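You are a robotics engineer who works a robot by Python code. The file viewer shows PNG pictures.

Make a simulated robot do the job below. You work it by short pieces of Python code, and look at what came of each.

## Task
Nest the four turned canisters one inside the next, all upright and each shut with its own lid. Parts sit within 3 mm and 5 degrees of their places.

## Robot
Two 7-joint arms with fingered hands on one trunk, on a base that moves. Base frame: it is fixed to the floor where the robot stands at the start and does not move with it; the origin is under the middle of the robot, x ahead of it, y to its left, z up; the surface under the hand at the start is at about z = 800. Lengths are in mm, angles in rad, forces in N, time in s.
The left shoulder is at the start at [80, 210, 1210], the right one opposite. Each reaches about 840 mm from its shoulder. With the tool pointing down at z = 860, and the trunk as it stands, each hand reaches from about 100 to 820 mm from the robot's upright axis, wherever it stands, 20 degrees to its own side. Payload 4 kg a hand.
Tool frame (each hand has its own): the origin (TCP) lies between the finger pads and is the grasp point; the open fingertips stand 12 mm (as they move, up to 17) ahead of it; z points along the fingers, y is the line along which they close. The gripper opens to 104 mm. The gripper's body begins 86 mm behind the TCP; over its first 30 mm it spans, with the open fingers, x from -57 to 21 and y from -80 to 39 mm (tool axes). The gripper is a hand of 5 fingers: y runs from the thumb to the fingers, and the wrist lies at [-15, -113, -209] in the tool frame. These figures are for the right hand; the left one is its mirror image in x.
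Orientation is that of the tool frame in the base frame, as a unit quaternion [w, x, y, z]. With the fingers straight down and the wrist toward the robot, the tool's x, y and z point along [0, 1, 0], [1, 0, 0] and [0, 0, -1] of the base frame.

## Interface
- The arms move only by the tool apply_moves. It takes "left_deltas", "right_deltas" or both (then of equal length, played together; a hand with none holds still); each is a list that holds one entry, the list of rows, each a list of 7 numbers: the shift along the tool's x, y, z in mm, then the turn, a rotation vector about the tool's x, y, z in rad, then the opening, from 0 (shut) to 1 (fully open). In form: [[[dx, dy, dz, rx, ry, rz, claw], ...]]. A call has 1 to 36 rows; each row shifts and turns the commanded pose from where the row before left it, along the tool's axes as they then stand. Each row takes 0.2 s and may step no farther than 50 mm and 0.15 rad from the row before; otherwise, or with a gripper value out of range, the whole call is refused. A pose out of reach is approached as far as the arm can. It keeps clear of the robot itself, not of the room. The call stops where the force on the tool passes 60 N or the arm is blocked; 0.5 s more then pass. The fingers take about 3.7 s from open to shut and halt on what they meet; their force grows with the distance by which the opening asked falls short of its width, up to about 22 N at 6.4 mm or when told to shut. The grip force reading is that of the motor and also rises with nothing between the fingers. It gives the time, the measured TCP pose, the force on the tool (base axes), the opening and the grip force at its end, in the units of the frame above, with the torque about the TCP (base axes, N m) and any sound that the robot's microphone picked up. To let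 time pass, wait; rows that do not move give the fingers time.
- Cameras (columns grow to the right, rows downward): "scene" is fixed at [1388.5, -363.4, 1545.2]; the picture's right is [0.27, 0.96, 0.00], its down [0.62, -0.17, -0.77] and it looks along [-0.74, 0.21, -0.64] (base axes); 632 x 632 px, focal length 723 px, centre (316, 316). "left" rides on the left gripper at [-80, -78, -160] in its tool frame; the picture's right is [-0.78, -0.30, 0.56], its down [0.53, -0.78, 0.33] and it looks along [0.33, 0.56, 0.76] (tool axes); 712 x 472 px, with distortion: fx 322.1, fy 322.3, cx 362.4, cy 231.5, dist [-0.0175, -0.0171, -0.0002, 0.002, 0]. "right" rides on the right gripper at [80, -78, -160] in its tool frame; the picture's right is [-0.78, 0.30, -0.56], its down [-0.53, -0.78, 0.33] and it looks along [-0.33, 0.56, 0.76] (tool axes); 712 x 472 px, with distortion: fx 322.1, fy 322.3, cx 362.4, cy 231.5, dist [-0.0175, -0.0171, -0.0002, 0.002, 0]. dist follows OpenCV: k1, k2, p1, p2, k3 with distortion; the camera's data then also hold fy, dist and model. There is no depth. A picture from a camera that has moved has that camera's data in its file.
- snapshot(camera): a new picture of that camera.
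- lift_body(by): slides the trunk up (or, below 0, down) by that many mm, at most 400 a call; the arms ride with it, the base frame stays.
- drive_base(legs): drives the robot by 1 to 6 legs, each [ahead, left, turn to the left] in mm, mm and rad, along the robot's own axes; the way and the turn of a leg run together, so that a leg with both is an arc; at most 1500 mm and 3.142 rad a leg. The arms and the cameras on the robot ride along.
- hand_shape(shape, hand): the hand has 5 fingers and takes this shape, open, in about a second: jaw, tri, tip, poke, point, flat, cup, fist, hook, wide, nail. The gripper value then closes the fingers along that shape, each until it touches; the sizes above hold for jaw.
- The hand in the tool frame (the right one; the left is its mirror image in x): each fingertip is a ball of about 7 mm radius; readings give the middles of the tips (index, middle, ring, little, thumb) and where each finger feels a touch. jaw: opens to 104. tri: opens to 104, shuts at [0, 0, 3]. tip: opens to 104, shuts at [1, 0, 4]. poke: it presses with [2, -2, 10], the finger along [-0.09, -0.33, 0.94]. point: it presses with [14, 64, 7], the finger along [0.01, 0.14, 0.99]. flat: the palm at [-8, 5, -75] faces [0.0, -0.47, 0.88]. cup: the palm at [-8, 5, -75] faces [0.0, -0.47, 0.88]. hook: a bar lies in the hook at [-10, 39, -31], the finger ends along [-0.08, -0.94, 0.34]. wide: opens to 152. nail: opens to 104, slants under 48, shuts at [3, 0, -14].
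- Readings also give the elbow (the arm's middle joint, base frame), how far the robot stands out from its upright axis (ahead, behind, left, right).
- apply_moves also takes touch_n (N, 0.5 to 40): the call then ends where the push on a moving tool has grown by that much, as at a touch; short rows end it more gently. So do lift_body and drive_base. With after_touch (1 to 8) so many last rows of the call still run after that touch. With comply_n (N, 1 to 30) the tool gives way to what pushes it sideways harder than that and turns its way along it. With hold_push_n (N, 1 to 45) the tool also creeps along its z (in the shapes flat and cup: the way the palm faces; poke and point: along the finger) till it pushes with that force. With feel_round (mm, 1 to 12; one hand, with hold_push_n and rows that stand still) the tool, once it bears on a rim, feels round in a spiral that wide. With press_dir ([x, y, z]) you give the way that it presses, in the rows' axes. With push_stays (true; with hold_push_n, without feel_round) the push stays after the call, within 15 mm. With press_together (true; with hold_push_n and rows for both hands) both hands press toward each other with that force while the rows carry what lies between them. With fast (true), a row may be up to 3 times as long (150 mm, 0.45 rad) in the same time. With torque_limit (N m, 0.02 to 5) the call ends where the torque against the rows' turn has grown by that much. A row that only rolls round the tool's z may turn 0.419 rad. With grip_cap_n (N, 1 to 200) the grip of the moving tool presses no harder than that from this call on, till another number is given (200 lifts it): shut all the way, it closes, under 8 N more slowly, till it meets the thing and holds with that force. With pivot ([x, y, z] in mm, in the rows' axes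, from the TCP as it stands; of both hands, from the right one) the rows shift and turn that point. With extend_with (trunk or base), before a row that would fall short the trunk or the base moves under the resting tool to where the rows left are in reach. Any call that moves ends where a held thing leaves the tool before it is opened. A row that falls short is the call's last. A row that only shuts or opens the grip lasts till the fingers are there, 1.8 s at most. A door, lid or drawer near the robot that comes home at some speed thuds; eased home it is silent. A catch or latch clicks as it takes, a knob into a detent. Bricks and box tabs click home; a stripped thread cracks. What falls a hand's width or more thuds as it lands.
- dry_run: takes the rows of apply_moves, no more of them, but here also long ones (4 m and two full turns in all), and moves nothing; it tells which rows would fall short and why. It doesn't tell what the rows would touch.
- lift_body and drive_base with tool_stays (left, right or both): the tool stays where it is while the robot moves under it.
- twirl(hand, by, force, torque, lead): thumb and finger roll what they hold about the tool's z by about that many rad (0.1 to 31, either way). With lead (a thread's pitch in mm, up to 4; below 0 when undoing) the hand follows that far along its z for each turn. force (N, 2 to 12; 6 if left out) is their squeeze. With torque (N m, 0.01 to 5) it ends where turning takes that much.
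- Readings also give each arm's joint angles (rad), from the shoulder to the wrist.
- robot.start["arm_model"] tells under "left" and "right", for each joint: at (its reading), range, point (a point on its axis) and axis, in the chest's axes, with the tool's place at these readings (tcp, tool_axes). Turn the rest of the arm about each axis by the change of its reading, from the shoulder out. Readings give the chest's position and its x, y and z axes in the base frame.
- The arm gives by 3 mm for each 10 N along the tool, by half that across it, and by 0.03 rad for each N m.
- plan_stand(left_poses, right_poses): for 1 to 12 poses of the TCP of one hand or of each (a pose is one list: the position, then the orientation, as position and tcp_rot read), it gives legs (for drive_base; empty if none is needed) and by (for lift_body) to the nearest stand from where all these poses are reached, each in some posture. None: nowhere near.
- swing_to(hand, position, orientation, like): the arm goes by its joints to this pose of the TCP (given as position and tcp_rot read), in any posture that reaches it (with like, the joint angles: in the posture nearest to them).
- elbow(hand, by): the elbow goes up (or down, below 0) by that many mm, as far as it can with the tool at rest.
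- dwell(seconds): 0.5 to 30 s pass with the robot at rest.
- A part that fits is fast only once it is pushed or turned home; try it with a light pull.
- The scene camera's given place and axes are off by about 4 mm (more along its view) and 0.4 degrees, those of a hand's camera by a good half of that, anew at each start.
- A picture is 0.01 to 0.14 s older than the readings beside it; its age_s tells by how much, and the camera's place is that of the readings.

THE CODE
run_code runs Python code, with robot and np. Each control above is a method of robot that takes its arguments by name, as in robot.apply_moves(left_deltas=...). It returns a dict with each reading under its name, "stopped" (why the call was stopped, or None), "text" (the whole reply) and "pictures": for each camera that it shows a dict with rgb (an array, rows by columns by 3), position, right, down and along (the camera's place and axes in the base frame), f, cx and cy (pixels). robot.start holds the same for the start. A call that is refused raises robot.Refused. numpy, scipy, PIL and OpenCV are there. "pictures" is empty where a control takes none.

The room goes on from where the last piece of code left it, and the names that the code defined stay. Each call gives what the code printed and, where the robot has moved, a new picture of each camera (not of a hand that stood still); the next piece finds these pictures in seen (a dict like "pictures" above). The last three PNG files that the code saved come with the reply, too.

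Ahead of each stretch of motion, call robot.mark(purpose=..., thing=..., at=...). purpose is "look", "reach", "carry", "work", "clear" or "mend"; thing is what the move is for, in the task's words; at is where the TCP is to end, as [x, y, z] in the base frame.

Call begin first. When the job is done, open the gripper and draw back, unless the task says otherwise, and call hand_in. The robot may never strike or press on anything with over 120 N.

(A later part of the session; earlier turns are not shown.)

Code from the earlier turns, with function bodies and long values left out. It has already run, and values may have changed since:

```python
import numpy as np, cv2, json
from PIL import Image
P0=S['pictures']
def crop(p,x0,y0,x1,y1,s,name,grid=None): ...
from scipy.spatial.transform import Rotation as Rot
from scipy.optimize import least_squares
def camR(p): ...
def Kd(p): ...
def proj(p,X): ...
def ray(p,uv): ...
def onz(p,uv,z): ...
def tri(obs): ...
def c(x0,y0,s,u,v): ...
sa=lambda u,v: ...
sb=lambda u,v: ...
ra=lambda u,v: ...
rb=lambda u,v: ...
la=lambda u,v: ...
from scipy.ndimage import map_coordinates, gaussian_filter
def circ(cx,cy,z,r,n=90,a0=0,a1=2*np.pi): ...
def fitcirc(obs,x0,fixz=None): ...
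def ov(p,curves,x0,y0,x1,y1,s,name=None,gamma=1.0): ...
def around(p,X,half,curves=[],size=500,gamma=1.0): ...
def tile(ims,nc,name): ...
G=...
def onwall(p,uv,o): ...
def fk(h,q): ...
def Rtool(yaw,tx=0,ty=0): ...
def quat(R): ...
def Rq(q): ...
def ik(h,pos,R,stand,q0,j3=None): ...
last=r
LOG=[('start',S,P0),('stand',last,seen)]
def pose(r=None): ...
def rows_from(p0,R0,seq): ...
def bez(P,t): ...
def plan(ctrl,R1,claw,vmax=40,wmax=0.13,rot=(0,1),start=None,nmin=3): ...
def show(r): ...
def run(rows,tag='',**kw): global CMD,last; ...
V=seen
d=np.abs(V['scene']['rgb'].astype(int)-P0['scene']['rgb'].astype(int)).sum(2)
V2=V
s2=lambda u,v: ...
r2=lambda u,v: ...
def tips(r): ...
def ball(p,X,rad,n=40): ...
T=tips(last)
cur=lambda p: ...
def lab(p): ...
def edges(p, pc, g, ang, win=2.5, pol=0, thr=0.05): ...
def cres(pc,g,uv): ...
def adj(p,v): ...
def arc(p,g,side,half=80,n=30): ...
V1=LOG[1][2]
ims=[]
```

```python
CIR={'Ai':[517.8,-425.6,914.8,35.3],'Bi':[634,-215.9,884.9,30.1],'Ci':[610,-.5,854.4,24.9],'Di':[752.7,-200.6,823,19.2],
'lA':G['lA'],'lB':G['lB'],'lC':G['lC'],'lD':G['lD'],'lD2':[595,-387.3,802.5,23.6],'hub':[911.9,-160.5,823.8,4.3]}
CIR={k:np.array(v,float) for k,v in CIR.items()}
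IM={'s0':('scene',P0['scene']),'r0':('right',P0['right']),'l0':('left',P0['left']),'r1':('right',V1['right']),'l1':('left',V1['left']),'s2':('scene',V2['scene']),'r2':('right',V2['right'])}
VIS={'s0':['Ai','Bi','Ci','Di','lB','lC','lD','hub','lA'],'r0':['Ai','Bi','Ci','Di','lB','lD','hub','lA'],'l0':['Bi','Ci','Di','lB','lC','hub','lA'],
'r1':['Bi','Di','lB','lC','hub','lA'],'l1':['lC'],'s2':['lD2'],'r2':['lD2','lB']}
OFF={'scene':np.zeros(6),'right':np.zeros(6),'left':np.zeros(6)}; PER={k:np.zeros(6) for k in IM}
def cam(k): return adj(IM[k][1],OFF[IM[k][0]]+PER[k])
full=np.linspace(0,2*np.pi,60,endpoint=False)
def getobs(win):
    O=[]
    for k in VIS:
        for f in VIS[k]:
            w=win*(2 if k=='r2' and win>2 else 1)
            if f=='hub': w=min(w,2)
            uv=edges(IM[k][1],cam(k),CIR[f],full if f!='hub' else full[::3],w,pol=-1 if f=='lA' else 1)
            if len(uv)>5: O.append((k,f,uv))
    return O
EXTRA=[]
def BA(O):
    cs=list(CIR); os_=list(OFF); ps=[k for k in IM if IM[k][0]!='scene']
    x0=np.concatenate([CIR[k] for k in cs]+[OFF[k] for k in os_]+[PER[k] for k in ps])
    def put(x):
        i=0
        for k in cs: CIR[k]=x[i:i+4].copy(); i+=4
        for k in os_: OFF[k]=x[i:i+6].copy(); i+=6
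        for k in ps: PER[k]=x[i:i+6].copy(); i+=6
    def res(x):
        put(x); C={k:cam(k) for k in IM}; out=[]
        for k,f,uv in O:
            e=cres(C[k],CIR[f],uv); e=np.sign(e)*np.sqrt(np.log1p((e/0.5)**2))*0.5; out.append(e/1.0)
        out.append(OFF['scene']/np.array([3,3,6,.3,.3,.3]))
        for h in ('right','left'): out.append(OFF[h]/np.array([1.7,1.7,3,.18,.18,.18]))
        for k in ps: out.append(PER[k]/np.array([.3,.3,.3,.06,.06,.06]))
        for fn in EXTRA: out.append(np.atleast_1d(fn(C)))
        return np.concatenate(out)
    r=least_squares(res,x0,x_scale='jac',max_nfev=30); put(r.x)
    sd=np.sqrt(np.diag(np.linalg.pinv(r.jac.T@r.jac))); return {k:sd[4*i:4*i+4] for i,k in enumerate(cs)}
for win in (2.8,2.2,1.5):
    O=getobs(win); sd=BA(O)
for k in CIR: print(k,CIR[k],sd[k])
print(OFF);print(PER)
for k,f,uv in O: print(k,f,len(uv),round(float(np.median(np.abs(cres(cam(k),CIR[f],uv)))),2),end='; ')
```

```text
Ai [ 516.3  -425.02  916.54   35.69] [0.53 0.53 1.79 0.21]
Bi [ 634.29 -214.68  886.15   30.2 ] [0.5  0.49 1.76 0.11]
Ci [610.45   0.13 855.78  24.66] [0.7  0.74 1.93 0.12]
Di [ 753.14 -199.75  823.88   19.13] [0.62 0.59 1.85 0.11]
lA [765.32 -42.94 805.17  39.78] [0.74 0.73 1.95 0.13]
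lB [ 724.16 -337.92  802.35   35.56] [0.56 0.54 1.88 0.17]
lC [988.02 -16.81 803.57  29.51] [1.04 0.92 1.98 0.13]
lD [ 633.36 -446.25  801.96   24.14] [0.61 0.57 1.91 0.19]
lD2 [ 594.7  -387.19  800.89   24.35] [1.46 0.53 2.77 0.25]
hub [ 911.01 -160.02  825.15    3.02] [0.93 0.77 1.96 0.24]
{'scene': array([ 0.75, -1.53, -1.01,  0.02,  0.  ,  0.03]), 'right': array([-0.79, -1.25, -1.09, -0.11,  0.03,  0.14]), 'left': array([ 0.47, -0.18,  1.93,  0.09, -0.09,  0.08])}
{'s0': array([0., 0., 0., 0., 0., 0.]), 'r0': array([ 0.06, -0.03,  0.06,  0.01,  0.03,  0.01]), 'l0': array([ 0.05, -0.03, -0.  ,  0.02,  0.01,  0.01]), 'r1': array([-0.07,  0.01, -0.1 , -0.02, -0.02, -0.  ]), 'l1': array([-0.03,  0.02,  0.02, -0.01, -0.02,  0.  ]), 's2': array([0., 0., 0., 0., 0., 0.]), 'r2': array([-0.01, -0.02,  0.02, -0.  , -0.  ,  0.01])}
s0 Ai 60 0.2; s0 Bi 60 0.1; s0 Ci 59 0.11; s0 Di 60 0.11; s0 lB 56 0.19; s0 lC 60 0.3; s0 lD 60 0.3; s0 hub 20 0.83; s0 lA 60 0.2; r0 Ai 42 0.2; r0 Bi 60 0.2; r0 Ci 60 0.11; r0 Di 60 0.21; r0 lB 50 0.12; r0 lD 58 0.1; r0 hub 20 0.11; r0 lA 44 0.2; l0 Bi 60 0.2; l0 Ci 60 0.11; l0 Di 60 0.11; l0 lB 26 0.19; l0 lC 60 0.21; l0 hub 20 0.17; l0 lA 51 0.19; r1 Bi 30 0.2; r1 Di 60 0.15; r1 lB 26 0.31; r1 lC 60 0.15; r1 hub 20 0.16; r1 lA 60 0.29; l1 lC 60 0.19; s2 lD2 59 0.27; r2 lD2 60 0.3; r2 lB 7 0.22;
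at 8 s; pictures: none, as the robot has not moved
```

```python
def ontool(pc,uv,r,ax,val):
    p,R=pose(r); o=R.T@(pc['position']-p); d=ray(pc,uv)@R; t=(val-o[ax])/d[:,ax]; return o+d*t[:,None]
rr=LOG[2][1]; cs=cam('s2'); cr=cam('r2')
def tt(a,b):
    X,e=tri([(cs,s2(*a)[1]),(cr,r2(*b)[1])]); p,R=pose(rr); return R.T@(X-p),e
print('idx DIP rivet',tt((186,759),(399,130)))
print('idx PIP rivet',tt((139,689),(497,38)))
print('thumb IP rivet',tt((488,680),(323,562)))
print('ring PIP rivet',tt((208,553),(690,248)))
for n,a,b,x in [('DIP',(186,759),(399,130),15),('PIP',(139,689),(497,38),18),('IP',(488,680),(323,562),9)]:
    print(n,ontool(cs,s2(*a)[1],rr,0,x),ontool(cr,r2(*b)[1],rr,0,x))
print('thumb back',ontool(cs,[s2(*a)[1] for a in [(462,752),(497,738),(520,690),(524,590),(534,540),(470,425)]],rr,0,0))
print('index back',ontool(cs,[s2(*a)[1] for a in [(240,806),(205,790),(160,770),(120,700)]],rr,0,9))
print('back of hand',ontool(cs,[s2(*a)[1] for a in [(100,440),(110,380),(180,305),(365,175),(385,110)]],rr,0,-28))
print('flange',ontool(cs,[s2(*a)[1] for a in [(515,308),(525,350),(470,415)]],rr,0,0))
crop(V1['scene'],240,80,390,320,5,'a.png')
p,R=pose(LOG[1][1]); c1=adj(V1['scene'],OFF['scene'])
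grid=[p+np.array([[x,y,z] for z in np.arange(-120,11,2.)])@R.T for x,y in [(-58,0),(-58,30),(-40,40),(-20,40),(24,40)]]
ov(c1,grid,240,80,390,320,5,'b.png')
```

```text
idx DIP rivet (array([15.39, 31.29, -6.76]), [array([-0.1, -0.1]), array([-0.4,  0.2])])
idx PIP rivet (array([ 17.15,  36.3 , -31.44]), [array([-0.3, -0.4]), array([-1. ,  0.4])])
thumb IP rivet (array([  6.17, -35.12, -12.13]), [array([-0.3, -0.1]), array([-0.4,  0.6])])
ring PIP rivet (array([-23.79,  24.63, -32.68]), [array([-0.1, -0.2]), array([-0.6,  0.1])])
DIP [[15.   31.27 -6.13]] [[15.   31.91 -6.28]]
PIP [[ 18.    35.84 -31.52]] [[ 18.    34.53 -34.18]]
IP [[  9.   -35.97 -14.6 ]] [[  9.   -36.49 -17.97]]
thumb back [[  0.   -24.9   15.5 ]
 [  0.   -33.33  12.28]
 [  0.   -40.77  -2.  ]
 [  0.   -46.41 -32.39]
 [  0.   -50.85 -46.92]
 [  0.   -42.64 -81.81]]
index back [[  9.    24.36  16.12]
 [  9.    30.87   9.89]
 [  9.    39.17   2.13]
 [  9.    43.11 -20.51]]
back of hand [[ -28.     41.68  -64.83]
 [ -28.     35.96  -81.52]
 [ -28.     17.17 -100.37]
 [ -28.    -27.48 -130.58]
 [ -28.    -34.56 -147.07]]
flange [[   0.    -57.07 -112.73]
 [   0.    -57.34 -101.06]
 [   0.    -43.1   -84.61]]
at 8 s; pictures: a.png, b.png
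```

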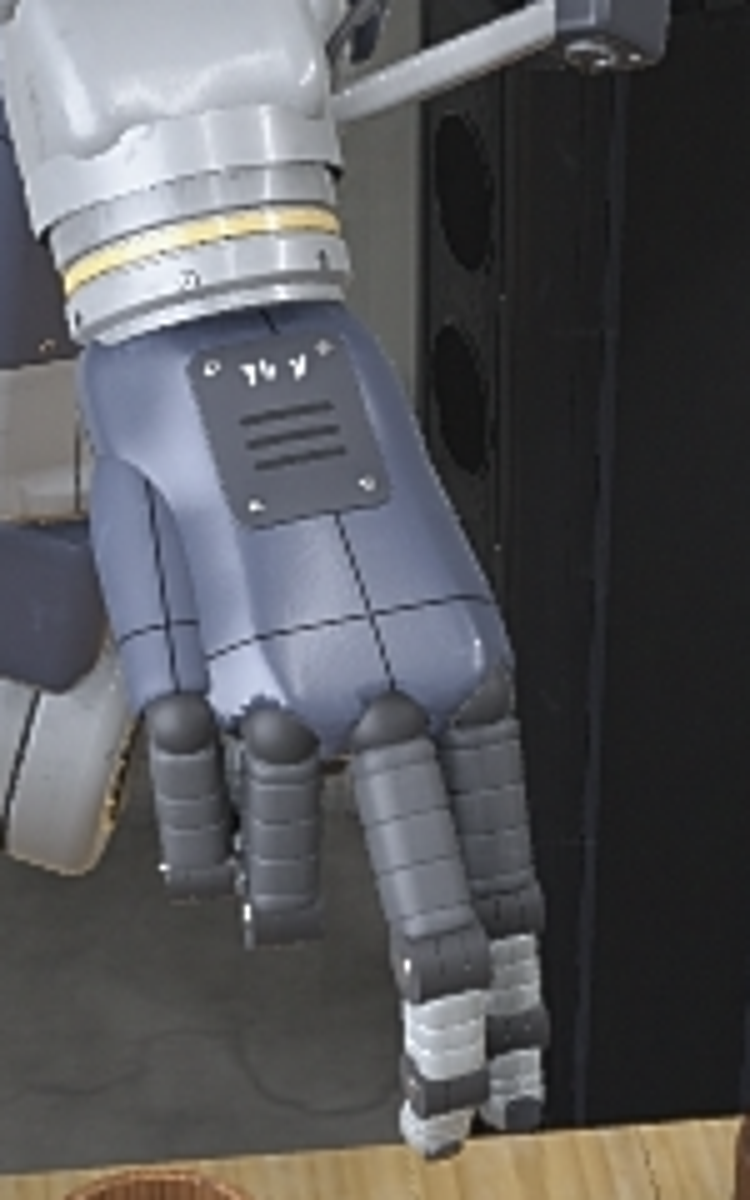

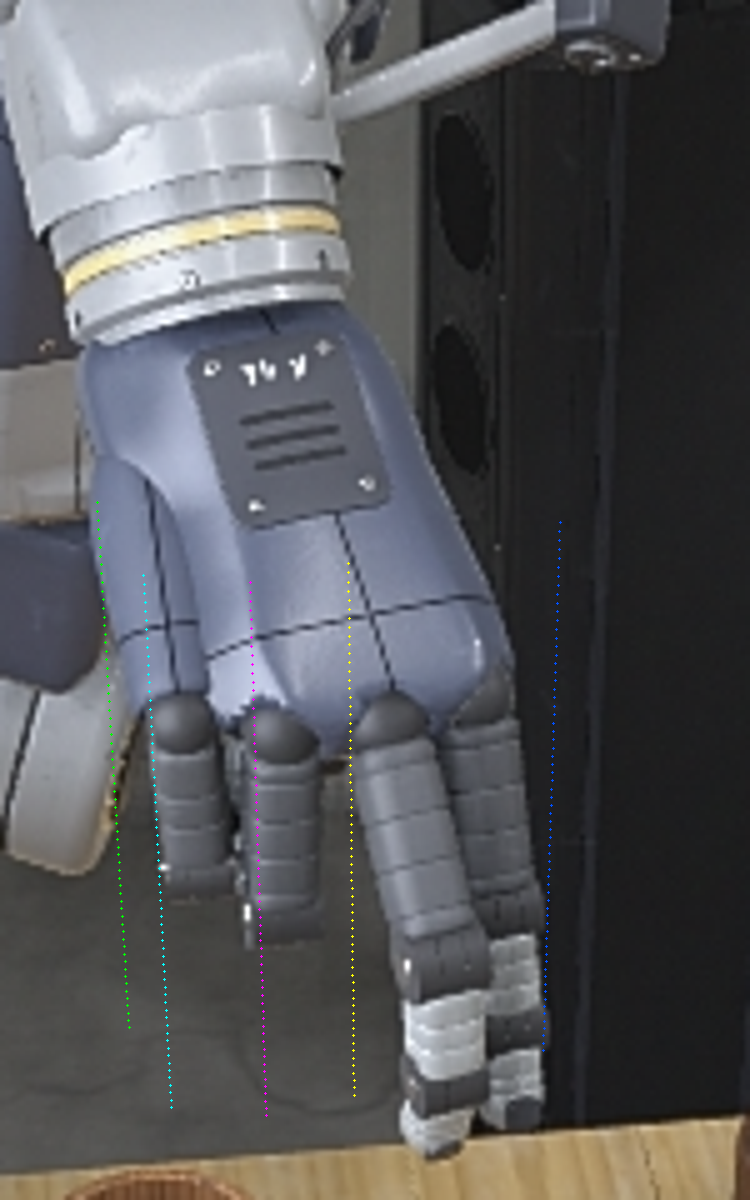

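```python
def hand_pts(op=24):
    k=(op-32)/2
    ch=[([7.5,23.2+k,5],[8.5,31.5+k*.85,-6.5],[10,36+k*.6,-31.5],[13,30,-78],[7,7.5,8,11]),
        ([-8.6,24.3+k,5],[-9.5,33+k*.85,-6],[-11,40+k*.6,-30],[-12,32,-78],[7,7.5,8,11]),
        ([-25,-6,-55],[-28,-1,-40],[-31,24.6,-32.7],[-33,28,-80],[7,7.5,8,10]),
        ([-36,-8,-61],[-41,-3,-48],[-47,17,-42],[-49,17,-86],[7,7,7.5,9]),
        ([0.4,-25-k,2.6],[-1,-35-k*.8,-12],[-2,-37-k*.4,-47],[-3,-28,-85],[7.5,9,15,17]),
        ([-49,17,-86],[-46,-10,-98],[-42,-35,-112],[-15,-70,-125],[9,12,15,14]),
        ([-12,32,-78],[-33,28,-80],[-49,17,-86],[-49,17,-86],[11,10,9,9])]
    out=[]
    for *P,r_ in ch:
        P=np.c_[np.array(P,float),r_]
        for i in range(3):
            for t in np.linspace(0,1,8): out.append(P[i]*(1-t)+P[i+1]*t)
    out.append([84,-85,-170,24])
    return np.array(out)
def clear_cyl(p,R,cx,cy,top,rad,op=24):
    H=hand_pts(op); X=p+H[:,:3]@R.T
    dr=np.hypot(X[:,0]-cx,X[:,1]-cy)-rad; dz=X[:,2]-top
    d=np.where(dz>0,np.hypot(np.maximum(dr,0),dz),dr)-H[:,3]; return d.min()
r3=lambda u,v:c(0,200,3,u,v)
manB=np.array([r3(22,750),r3(40,682),r3(100,610),r3(200,548),r3(320,525),r3(420,548),r3(490,612),r3(518,700),r3(508,790)])
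EXTRA[:]=[lambda C:[(CIR['lD2'][2]-CIR['lD'][2])/.2,(CIR['lB'][2]-CIR['lD'][2])/.3,(CIR['lC'][2]-CIR['lD'][2])/.3,(CIR['lD2'][3]-CIR['lD'][3])/.1],
          lambda C:((proj(C['r2'],tips(rr)[:2])-np.array([r2(381,220)[1],r2(463,270)[1]]))/1.0).ravel()]
for win in (2.0,1.5):
    O=[o for o in getobs(win) if o[:2]!=('r2','lB')]+[('r2','lB',np.repeat(manB,3,0))]; sd=BA(O)
for k in CIR: print(k,CIR[k],sd[k])
print(OFF, EXTRA[1]({'r2':cam('r2')}))
kn=np.r_[CIR['lD2'][:2],812.5]
for yaw in (-19,-97,-130,-145,-155,-165):
    o=[]
    for tx,ty in ((0,0),(-5,0),(-5,-3),(0,-8)):
        R=Rtool(yaw,tx,ty); p=kn-R@np.array([-.5,4,4]); o.append(clear_cyl(p,R,516.5,-425,916.5,40))
    print(yaw,np.array(o))
```

```text
Ai [ 516.52 -425.01  916.58   35.7 ] [0.46 0.48 0.96 0.2 ]
Bi [ 634.57 -214.82  885.58   30.22] [0.42 0.46 0.98 0.11]
Ci [610.81   0.08 854.71  24.67] [0.64 0.68 1.09 0.12]
Di [ 753.42 -199.98  823.1    19.14] [0.52 0.53 1.08 0.11]
lA [765.66 -43.08 804.05  39.81] [0.66 0.67 1.13 0.13]
lB [ 724.41 -338.02  801.78   35.35] [0.44 0.44 1.1  0.15]
lC [988.56 -16.99 801.99  29.54] [0.92 0.85 1.13 0.13]
lD [ 633.48 -446.47  801.85   24.19] [0.51 0.49 1.1  0.13]
lD2 [ 595.61 -387.61  801.83   24.2 ] [0.58 0.4  1.13 0.12]
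hub [ 911.35 -160.23  824.18    3.02] [0.81 0.72 1.23 0.24]
{'scene': array([ 1.54, -0.79, -1.46,  0.02, -0.04,  0.16]), 'right': array([-1.02, -1.7 , -0.4 , -0.16,  0.04,  0.09]), 'left': array([ 0.22, -0.32,  2.75,  0.06, -0.02,  0.07])} [ 0.24  0.61 -0.48 -0.99]
-19 [ -8.95 -16.45 -10.93  -0.12]
-97 [-6.72 -0.77  0.82  0.63]
-130 [4.78 7.49 8.41 7.33]
-145 [4.82 7.9  8.1  5.43]
-155 [ 7.   10.03  9.73  6.24]
-165 [ 8.72 11.92 11.76  8.49]
at 8 s; pictures: none, as the robot has not moved
```

```python
Rg=Rtool(-133,-5,-2); pg=kn-Rg@np.array([-.5,4,4])
rows,seq=plan([[628,-395,850],pg+[0,0,19]],Rg,0.25,vmax=18,wmax=0.12,rot=(0,0.85))
print([round(clear_cyl(p,R,516.5,-425,916.5,40,28)) for p,R,_ in seq],pg)
t=robot.dry_run(right_deltas=[rows])['text'];print(t)
if t.startswith('every row'):
    robot.mark(purpose='reach',thing='lid of the smallest canister',at=[float(x) for x in pg])
    r=run(rows,'hover lD2')
```

```text
[25, 20, 16, 16, 19, 19, 13, 8, 7] [ 599.03 -384.87  816.12]
every row is in reach
right fingertips at the last pose, as now bent (base frame): [[587.0, -408.0, 833.0], [574.0, -396.0, 834.0], [589.0, -360.0, 891.0], [582.0, -352.0, 897.0], [614.0, -366.0, 831.0]]
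time: 10.5
right_position: [597.0, -385.2, 837.2]
right_tcp_rot: [0.035, 0.93, -0.364, -0.036]
right_wrist_force: [0.1, 0.5, 0.6]
right_torque: [-0.02, 0.02, -0.01]
right_gripper_width: 27.8
right_finger_force: 0.1
right_shape: tri
right_fingertips: [[8.2, 20.4, 4.2], [-9.1, 20.2, 3.9], [-25.4, -6.3, -55.1], [-36.4, -7.8, -63.4], [0.1, -21.2, 2.0]]
right_joint angles: [0.757, 0.431, -0.199, 1.445, -0.693, -2.007, 1.548]
right_elbow: [426.7, -157.7, 930.3]
right joints allow a turn about the tool's z of: [1.92, -5.061]
chest position: [249.4, 113.3, 1210.7]
meas-cmd [-2.03 -0.33  2.08] [0.08 0.44 0.24] stopped None
at 11 s; pictures: scene, right
```

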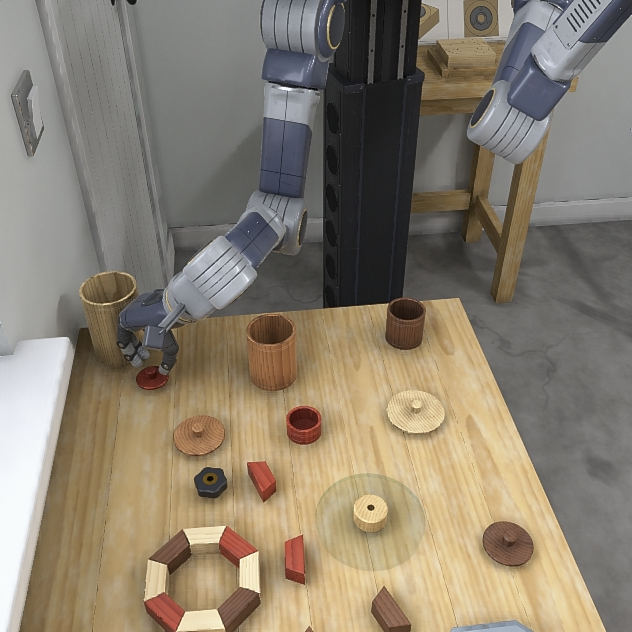

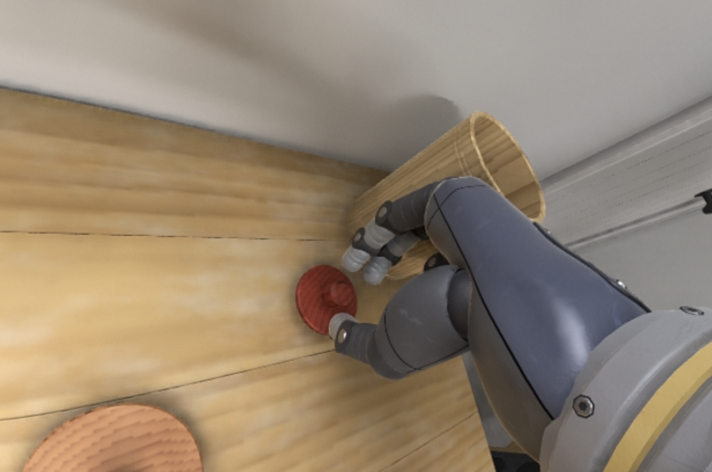

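```python
def reg(n):
    LOG[-1]=(LOG[-1][0],LOG[-1][1],seen)
    IM['r%d'%n]=('right',seen['right']);IM['s%d'%n]=('scene',seen['scene']);PER['r%d'%n]=np.zeros(6);PER['s%d'%n]=np.zeros(6); RD[n]=last
RD={2:rr}
reg(3)
cr=cam('r3'); g=CIR['lD2']; T=tips(last)
ov(cr,[circ(*g),circ(g[0],g[1],816.5,7.5,30),ball(cr,T[0],7),ball(cr,T[1],7),ball(cr,T[4],7),circ(g[0],g[1],803.5,6,30)],280,220,420,360,7,'a.png',gamma=0.7)
ov(cr,[circ(*CIR['Ai'])],420,90,580,250,6,'b.png')
def fit1(k,g,ang=full,win=2.5,pol=1,free=(0,1,3)):
    g=np.array(g,float); free=list(free)
    for w in (win,1.5):
        uv=edges(IM[k][1],cam(k),g,ang,w,pol); C=cam(k)
        def res(x):
            h=g.copy();h[free]=x; return cres(C,h,uv)
        s=least_squares(res,g[free],loss='cauchy',f_scale=0.4); g[free]=s.x
    return g,len(uv),np.median(np.abs(s.fun))
print(fit1('r3',g))
```

```text
(array([ 595.36, -388.01,  801.83,   24.36]), 50, np.float64(0.1992115991825168))
at 11 s; pictures: a.png, b.png
```

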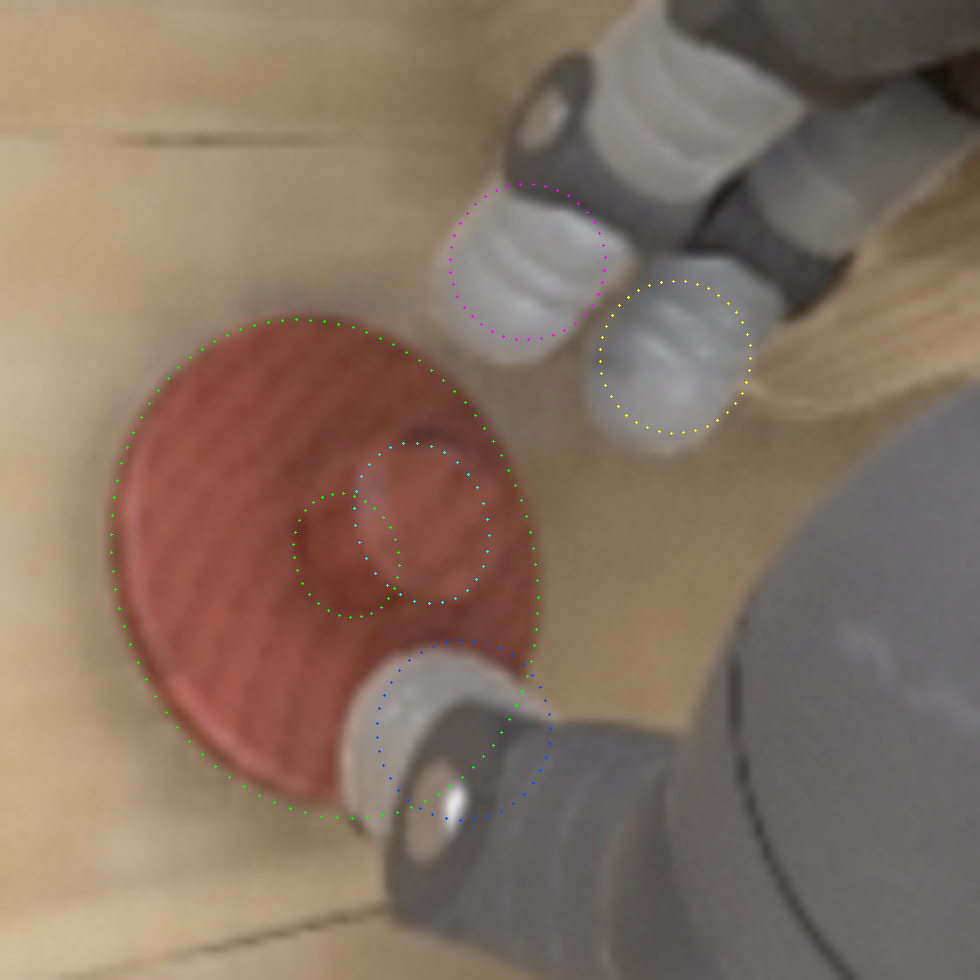

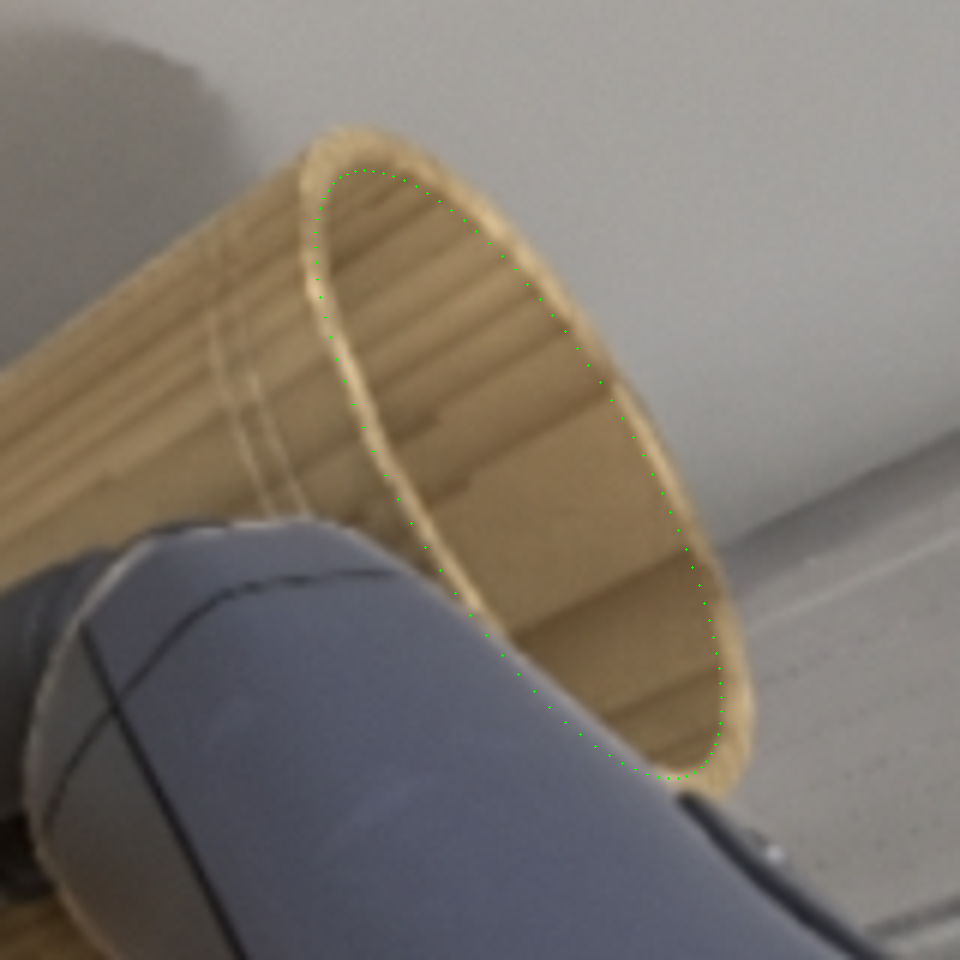

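```python
kn=np.array([595.45,-387.85,812.5]); CMD=pose(); p0,R0=CMD
pg=kn-R0@np.array([-.5,2.5,4]); print(pg)
zs=[833,828,823,820,818.5,817.5,816.7,815.9,815.1,814.3,813.5]
seq=[(np.r_[p0[:2]+(pg-p0)[:2]*min(1,(i+1)/3),z],R0,0.25) for i,z in enumerate(zs)]
robot.mark(purpose='reach',thing='lid of the smallest canister',at=[float(x) for x in pg])
r=run(rows_from(*CMD,seq),'down lD',touch_n=1.5)
```

```text
[ 597.87 -386.2   816.23]
time: 12.2
right_position: [598.4, -385.2, 819.7]
right_tcp_rot: [0.035, 0.93, -0.364, -0.036]
right_wrist_force: [0.5, 0.4, 1.6]
right_torque: [0.05, -0.01, -0.01]
right_gripper_width: 24.0
right_finger_force: 0.0
right_shape: tri
right_fingertips: [[8.2, 20.4, 4.2], [-9.1, 20.2, 3.9], [-25.4, -6.3, -55.1], [-36.4, -7.8, -63.4], [0.7, -21.1, 4.0]]
right_touch: [-, -, -, -, [0.2, -18.8, 10.1]]
right_joint angles: [0.752, 0.419, -0.192, 1.403, -0.681, -1.965, 1.583]
right_elbow: [426.4, -155.4, 930.5]
right joints allow a turn about the tool's z of: [1.92, -5.061]
chest position: [249.5, 113.9, 1210.7]
stopped in row 6 (right hand): the force on the tool changed by as much as was asked; the commanded pose now lies on the row's line, as far along as the tool got
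meas-cmd [0.53 1.   6.2 ] [0. 0. 0.] stopped stopped in row 6 (right hand): the force on the tool changed by as much as was asked; the commanded pose now lies on the row's line, as far along as the tool got
at 12 s; pictures: scene, right
```

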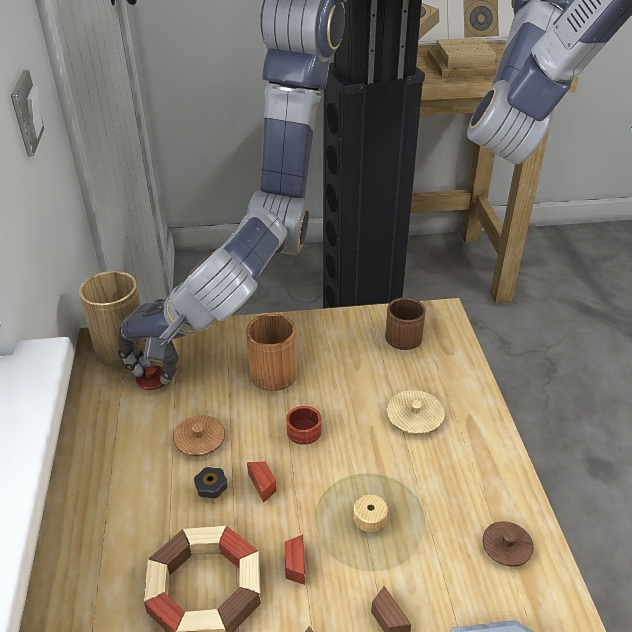

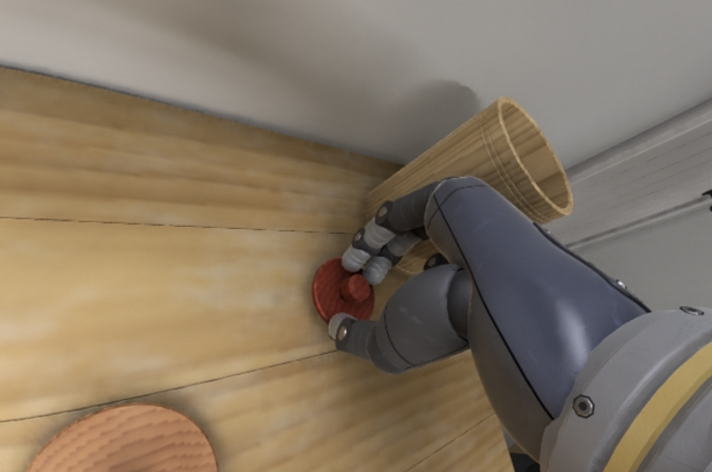

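```python
reg(4)
cr=cam('r4'); g=CIR['lD2']; T=tips(last); p,R=pose()
print(T, p+R@np.array([0.2,-18.8,10.1]))
ov(cr,[circ(*g),circ(g[0],g[1],816.5,7.5,30),ball(cr,T[0],7),ball(cr,T[1],7),ball(cr,T[4],7),circ(g[0],g[1],803.5,6,30)],290,225,420,360,7,'a.png',gamma=0.7)
cs=cam('s4')
ov(cs,[circ(*g),circ(g[0],g[1],816.5,7.5,30),ball(cs,T[0],7),ball(cs,T[1],7),ball(cs,T[4],7)],115,335,190,400,13,'b.png',gamma=0.7)
print(fit1('r4',g),fit1('r4',g,free=(0,1,2)))
print(fit1('r4',CIR['Ai'],free=(0,1,2)),fit1('s4',CIR['Ai'],free=(0,1)))
```

```text
[[ 590.26 -405.88  817.04]
 [ 577.75 -393.96  818.04]
 [ 589.14 -361.18  875.  ]
 [ 582.86 -352.28  883.58]
 [ 612.78 -370.37  813.76]] [ 610.29 -371.96  807.93]
(array([ 596.05, -388.44,  801.83,   24.26]), 41, np.float64(0.3327379171912922)) (array([ 596.4 , -388.41,  802.28,   24.2 ]), 41, np.float64(0.3327379493110469))
(array([ 512.24, -427.3 ,  915.79,   35.7 ]), 57, np.float64(0.4152923256090884)) (array([ 515.28, -425.41,  916.58,   35.7 ]), 60, np.float64(0.2760350948971821))
at 12 s; pictures: a.png, b.png
```

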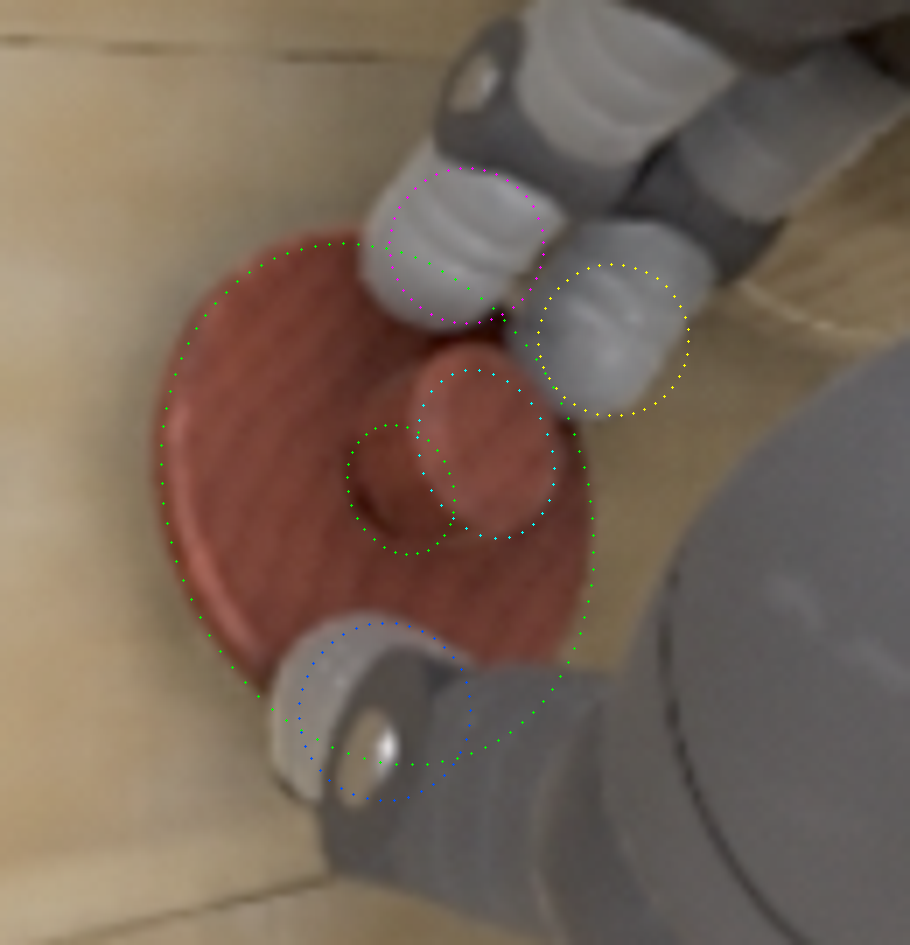

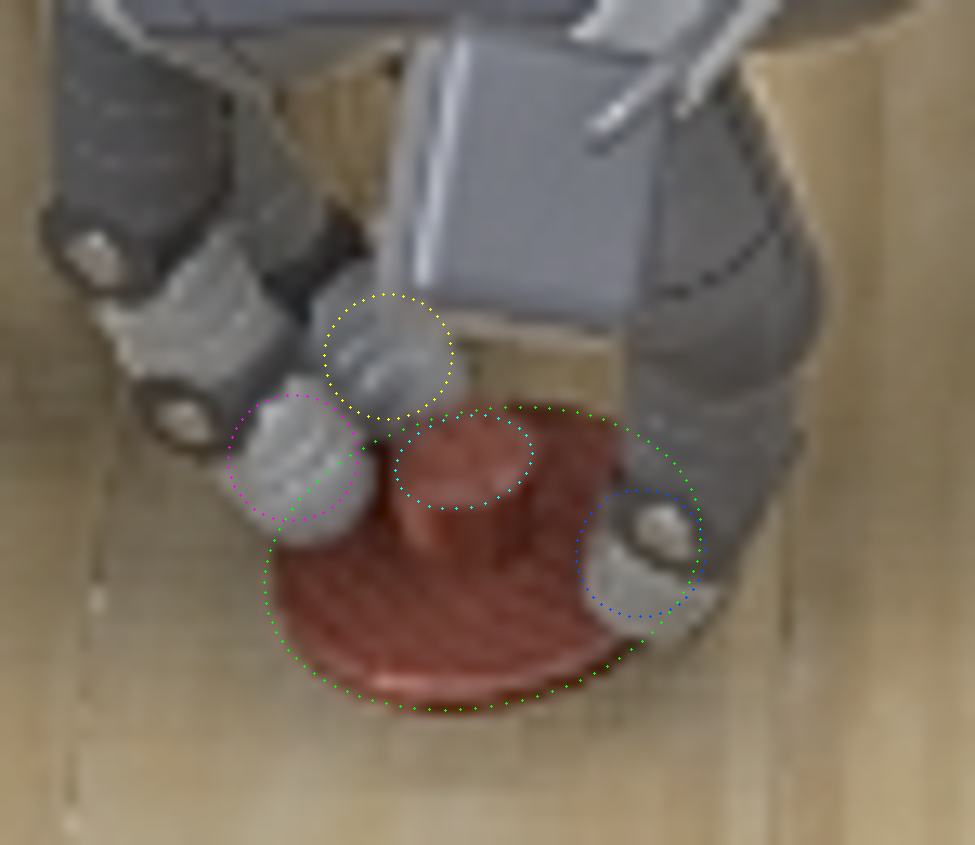

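```python
print(fit1('s3',CIR['Ai'],free=(0,1)),fit1('s3',CIR['Bi'],free=(0,1)),fit1('s4',CIR['Bi'],free=(0,1)))
CMD=(pose()[0],Rg)
R1=Rtool(-133,-3,-0.5); p1=CMD[0]+[0,0,-0.3]
robot.mark(purpose='reach',thing='lid of the smallest canister',at=[float(x) for x in p1])
r=run(rows_from(*CMD,[(p1,R1,0.2),(p1,R1,0),(p1,R1,0),(p1,R1,0)]),'grip lD',grip_cap_n=12)
```

```text
(array([ 515.56, -425.27,  916.58,   35.7 ]), 59, np.float64(0.19758347586149647)) (array([ 634.73, -214.55,  885.58,   30.22]), 56, np.float64(0.11435528349795573)) (array([ 634.71, -214.54,  885.58,   30.22]), 58, np.float64(0.11360104589775208))
time: 14.1
right_position: [598.3, -385.0, 819.7]
right_tcp_rot: [0.024, 0.93, -0.365, -0.015]
right_wrist_force: [-0.3, -0.1, 4.5]
right_mean force: [-0.09, 0.21, 1.55]
right_torque: [0.01, 0.01, 0.02]
right_gripper_width: 15.5
right_finger_force: 12.6
right_shape: tri
right_fingertips: [[9.1, 14.6, 3.1], [-9.5, 14.2, 3.3], [-25.0, -4.2, -64.8], [-37.0, -5.1, -69.5], [-0.1, -8.6, 1.2]]
right_touch: [[4.7, 9.3, 3.2], [-4.3, 10.0, 2.3], -, -, [-0.6, -5.1, 4.2]]
right_joint angles: [0.759, 0.4, -0.18, 1.443, -0.66, -1.943, 1.587]
right_elbow: [418.1, -147.9, 927.7]
right joints allow a turn about the tool's z of: [1.92, -5.061]
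chest position: [250.9, 114.6, 1211.3]
meas-cmd [-0.1  0.2  0.3] [-0.07  0.2   0.14] stopped None
at 14 s; pictures: scene, right
```

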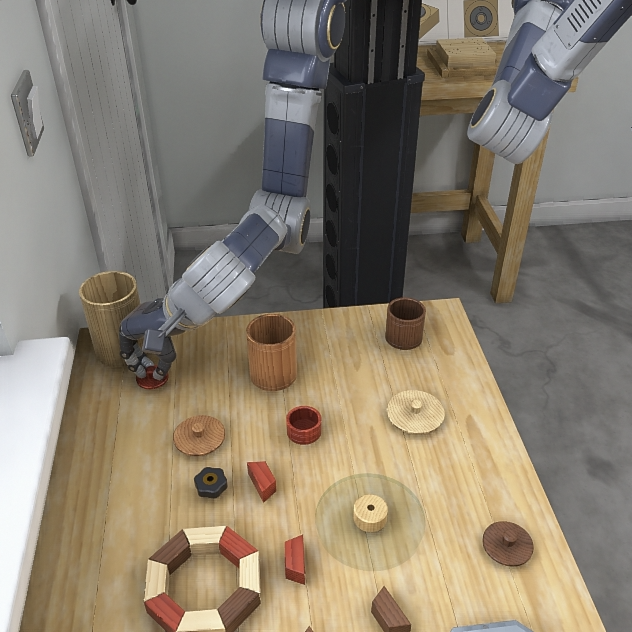

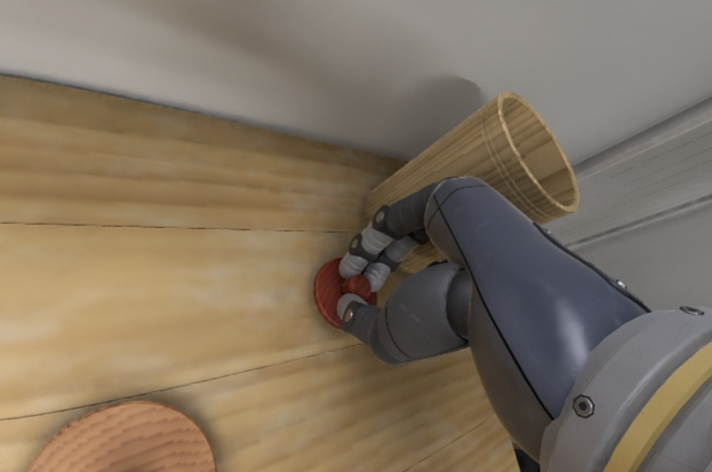

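```python
reg(5)
cr=cam('r5'); T=tips(last)
ov(cr,[circ(*g),circ(g[0],g[1],816.5,7.5,30),ball(cr,T[0],7),ball(cr,T[1],7),ball(cr,T[4],7)],290,225,420,360,7,'a.png',gamma=0.7)
ST=(246,116.5,4.9,1210.7)
qn=np.array([0.4,0.3,-0.2,1.8,-0.2,-1.5,0.3])
for k,(p,yw) in {'D':([753,-200,850],-50),'Cup0':([611,0,908],0),'Cup15':([611,0,908],15),'Cup30':([611,0,908],30),'Clow':([611,0,858],20),'lC':([988.5,-17,819],6),'Bup':([634.6,-215,970],-40),'Aup':([516.5,-425,1030],-70)}.items():
    q,e,pts=ik('right',p,Rtool(yw,-3),ST,qn); R=Rtool(yw,-3)
    le=np.array(last['left_elbow'])
    print(k,q,round(e,1),'elbow',pts[3].round(),'cam-leftelbow',round(np.linalg.norm(p+R@np.array([84,-85,-170])-le)),'wrist',round(np.linalg.norm(pts[5]-le)))
```

```text
D [ 0.34  0.24 -0.21  1.74 -0.44 -1.48  0.75] 0.0 elbow [ 394. -105.  915.] cam-leftelbow 337 wrist 309
Cup0 [ 0.11 -0.2  -0.45  2.37 -0.33 -1.53  0.29] 0.0 elbow [268. -95. 921.] cam-leftelbow 88 wrist 185
Cup15 [ 0.18 -0.21 -0.33  2.38 -0.03 -1.49 -0.07] 0.0 elbow [265. -87. 921.] cam-leftelbow 117 wrist 214
Cup30 [ 0.27 -0.15 -0.24  2.35  0.27 -1.57 -0.39] 0.0 elbow [281. -81. 917.] cam-leftelbow 149 wrist 240
Clow [ 0.17 -0.33 -0.22  2.27  0.09 -1.26 -0.24] 0.0 elbow [228. -83. 934.] cam-leftelbow 149 wrist 227
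lC [ 0.06  0.91 -0.18  0.64  0.12 -0.84  0.03] 0.0 elbow [ 569.  -86. 1011.] cam-leftelbow 386 wrist 400
Bup [ 0.5   0.21 -0.11  2.34 -0.24 -1.88  0.25] 0.0 elbow [ 383. -107.  914.] cam-leftelbow 268 wrist 317
Aup [ 0.95  0.6   0.26  2.13 -0.22 -2.01 -0.09] 0.0 elbow [ 449. -202.  954.] cam-leftelbow 480 wrist 499
at 14 s; pictures: a.png
```

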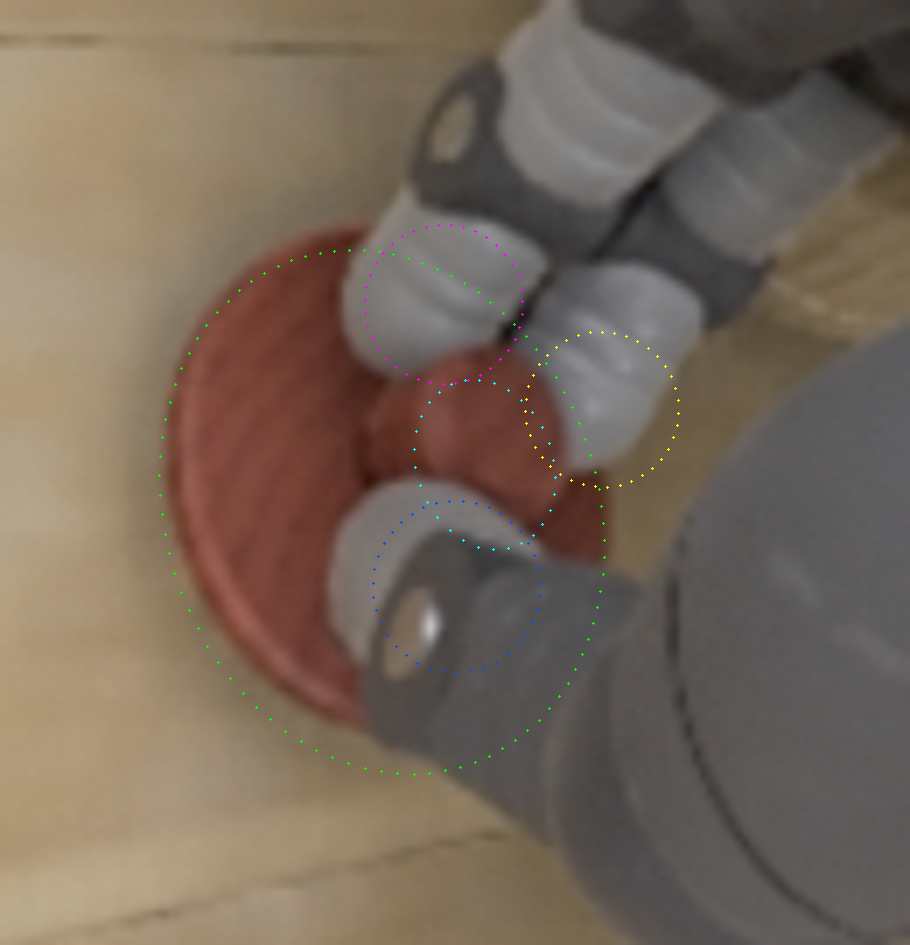

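```python
R1=Rtool(-55,-3,-0.5); kt=np.array([0,3.3,5.])
p1=np.r_[CIR['Di'][:2],851]-R1@kt
rows,seq=plan([[604,-378,858],[715,-335,880],[750,-220,880],p1],R1,0,vmax=32,wmax=0.13,rot=(0.06,0.9))
for p,R,_ in seq:
    q,e,pts=ik('right',p,R,ST,qn)
    print(p.round(),round(clear_cyl(p,R,516,-425,916.5,40,16)),round(clear_cyl(p,R,634.6,-215,886,35,16)),round(q[5],2),round(e,1))
t=robot.dry_run(right_deltas=[rows])['text'];print(t)
ok=min(min(clear_cyl(p,R,516,-425,916.5,40,16),clear_cyl(p,R,634.6,-215,886,35,16)) for p,R,_ in seq)>3
if t.startswith('every row') and ok:
    robot.mark(purpose='carry',thing='lid of the smallest canister',at=[float(p1[0]),float(p1[1]),843.])
    r=run(rows,'lD over D')
```

```text
[ 599. -385.  822.] 9 75 -1.9 0.0
[ 602. -383.  828.] 13 78 -1.92 0.0
[ 609. -378.  837.] 21 79 -1.93 0.0
[ 622. -370.  846.] 36 75 -1.92 0.0
[ 638. -360.  854.] 53 64 -1.89 0.0
[ 654. -347.  860.] 72 55 -1.87 0.0
[ 669. -334.  864.] 89 47 -1.83 0.0
[ 684. -319.  868.] 106 41 -1.8 0.0
[ 698. -303.  870.] 124 37 -1.76 0.0
[ 711. -287.  872.] 143 35 -1.72 0.0
[ 722. -269.  872.] 162 36 -1.68 0.0
[ 733. -251.  872.] 181 39 -1.64 0.0
[ 741. -232.  869.] 200 44 -1.59 0.0
[ 747. -216.  866.] 215 45 -1.56 0.0
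[ 750. -205.  861.] 224 43 -1.56 0.0
[ 751. -199.  857.] 229 42 -1.56 0.0
[ 751. -197.  856.] 230 42 -1.56 0.0
every row is in reach
right fingertips at the last pose, as now bent (base frame): [[767.0, -203.0, 853.0], [752.0, -214.0, 853.0], [727.0, -205.0, 920.0], [717.0, -211.0, 925.0], [746.0, -190.0, 854.0]]
time: 18.6
right_position: [751.3, -197.6, 855.1]
right_tcp_rot: [0.023, 0.954, 0.299, 0.002]
right_wrist_force: [0.6, -0.9, -0.4]
right_torque: [-0.06, -0.03, -0.01]
right_gripper_width: 12.6
right_finger_force: 8.1
right_shape: tri
right_fingertips: [[8.2, 14.5, 3.8], [-9.5, 14.2, 3.3], [-25.0, -4.2, -64.8], [-37.0, -5.1, -69.5], [1.0, -9.3, 0.9]]
right_touch: [[4.3, 9.8, 3.3], [-5.6, 9.8, 3.0], -, -, [-0.9, -3.9, 2.3]]
right_joint angles: [0.522, 0.286, -0.459, 1.747, -0.445, -1.593, 0.885]
right_elbow: [405.6, -123.4, 919.1]
right joints allow a turn about the tool's z of: [2.618, -4.189]
chest position: [250.4, 115.6, 1211.3]
meas-cmd [-0.11 -0.56 -0.72] [ 0.3  0.3 -0.2] stopped None
at 19 s; pictures: scene, right
```

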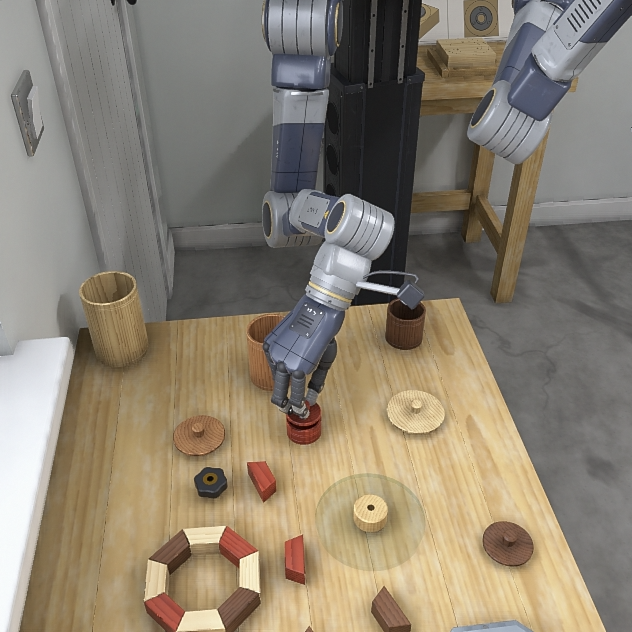

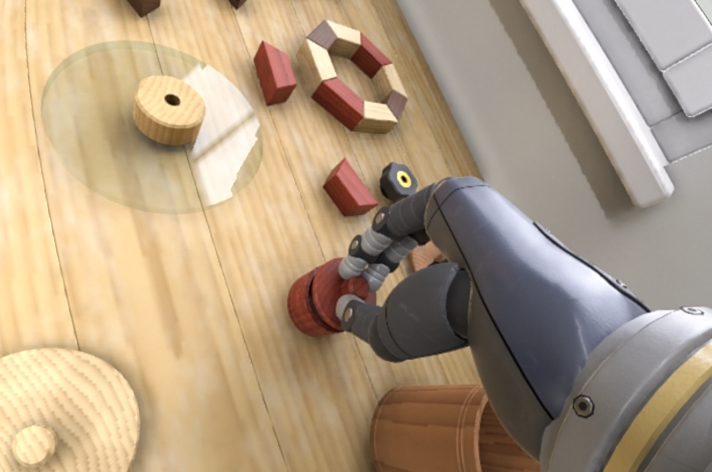

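```python
reg(6)
def circ3(cn,nrm,r,n=90):
    nrm=np.array(nrm,float);nrm/=np.linalg.norm(nrm); a=np.array([1,0,0.]);a-=nrm*(a@nrm);a/=np.linalg.norm(a);b=np.cross(nrm,a)
    t=np.linspace(0,2*np.pi,n,endpoint=False); return cn+r*(np.outer(np.cos(t),a)+np.outer(np.sin(t),b))
g5=fit1('r5',CIR['lD2']+[-1,-2.5,0,0],ang=np.radians(np.linspace(-85,45,40)),free=(0,1)); print(g5)
p5,R5=pose(RD[5]); Lt=R5.T@(g5[0][:3]-p5); Nt=R5.T@np.array([0,0,1.]); print(Lt,Nt)
p,R=pose(); Lw=p+R@Lt; Nw=R@Nt; print(Lw,Nw)
D=CIR['Di']
cv=[circ3(Lw,Nw,24.2),circ(D[0],D[1],823.1,23.2),circ(D[0],D[1],797,23.2),circ(*D)]
a=ov(cam('r6'),cv,280,245,385,350,7,gamma=0.6); b=ov(cam('r6'),[],280,245,385,350,7,gamma=0.6); b2=ov(cam('r5'),[],280,245,385,350,7,gamma=0.6)
tile([a,b],2,'a.png')
a=ov(cam('s6'),cv,275,388,335,448,12,gamma=0.6); b=ov(cam('s6'),[],275,388,335,448,12,gamma=0.6)
tile([a,b],2,'b.png')
```

```text
(array([ 594.27, -389.57,  801.83,   24.2 ]), 40, np.float64(0.22684095438621904))
[ 0.34  5.09 18.18] [-0.01  0.06 -1.  ]
[ 754.81 -202.36  837.17] [ 0.01 -0.01  1.  ]
at 19 s; pictures: a.png, b.png
```

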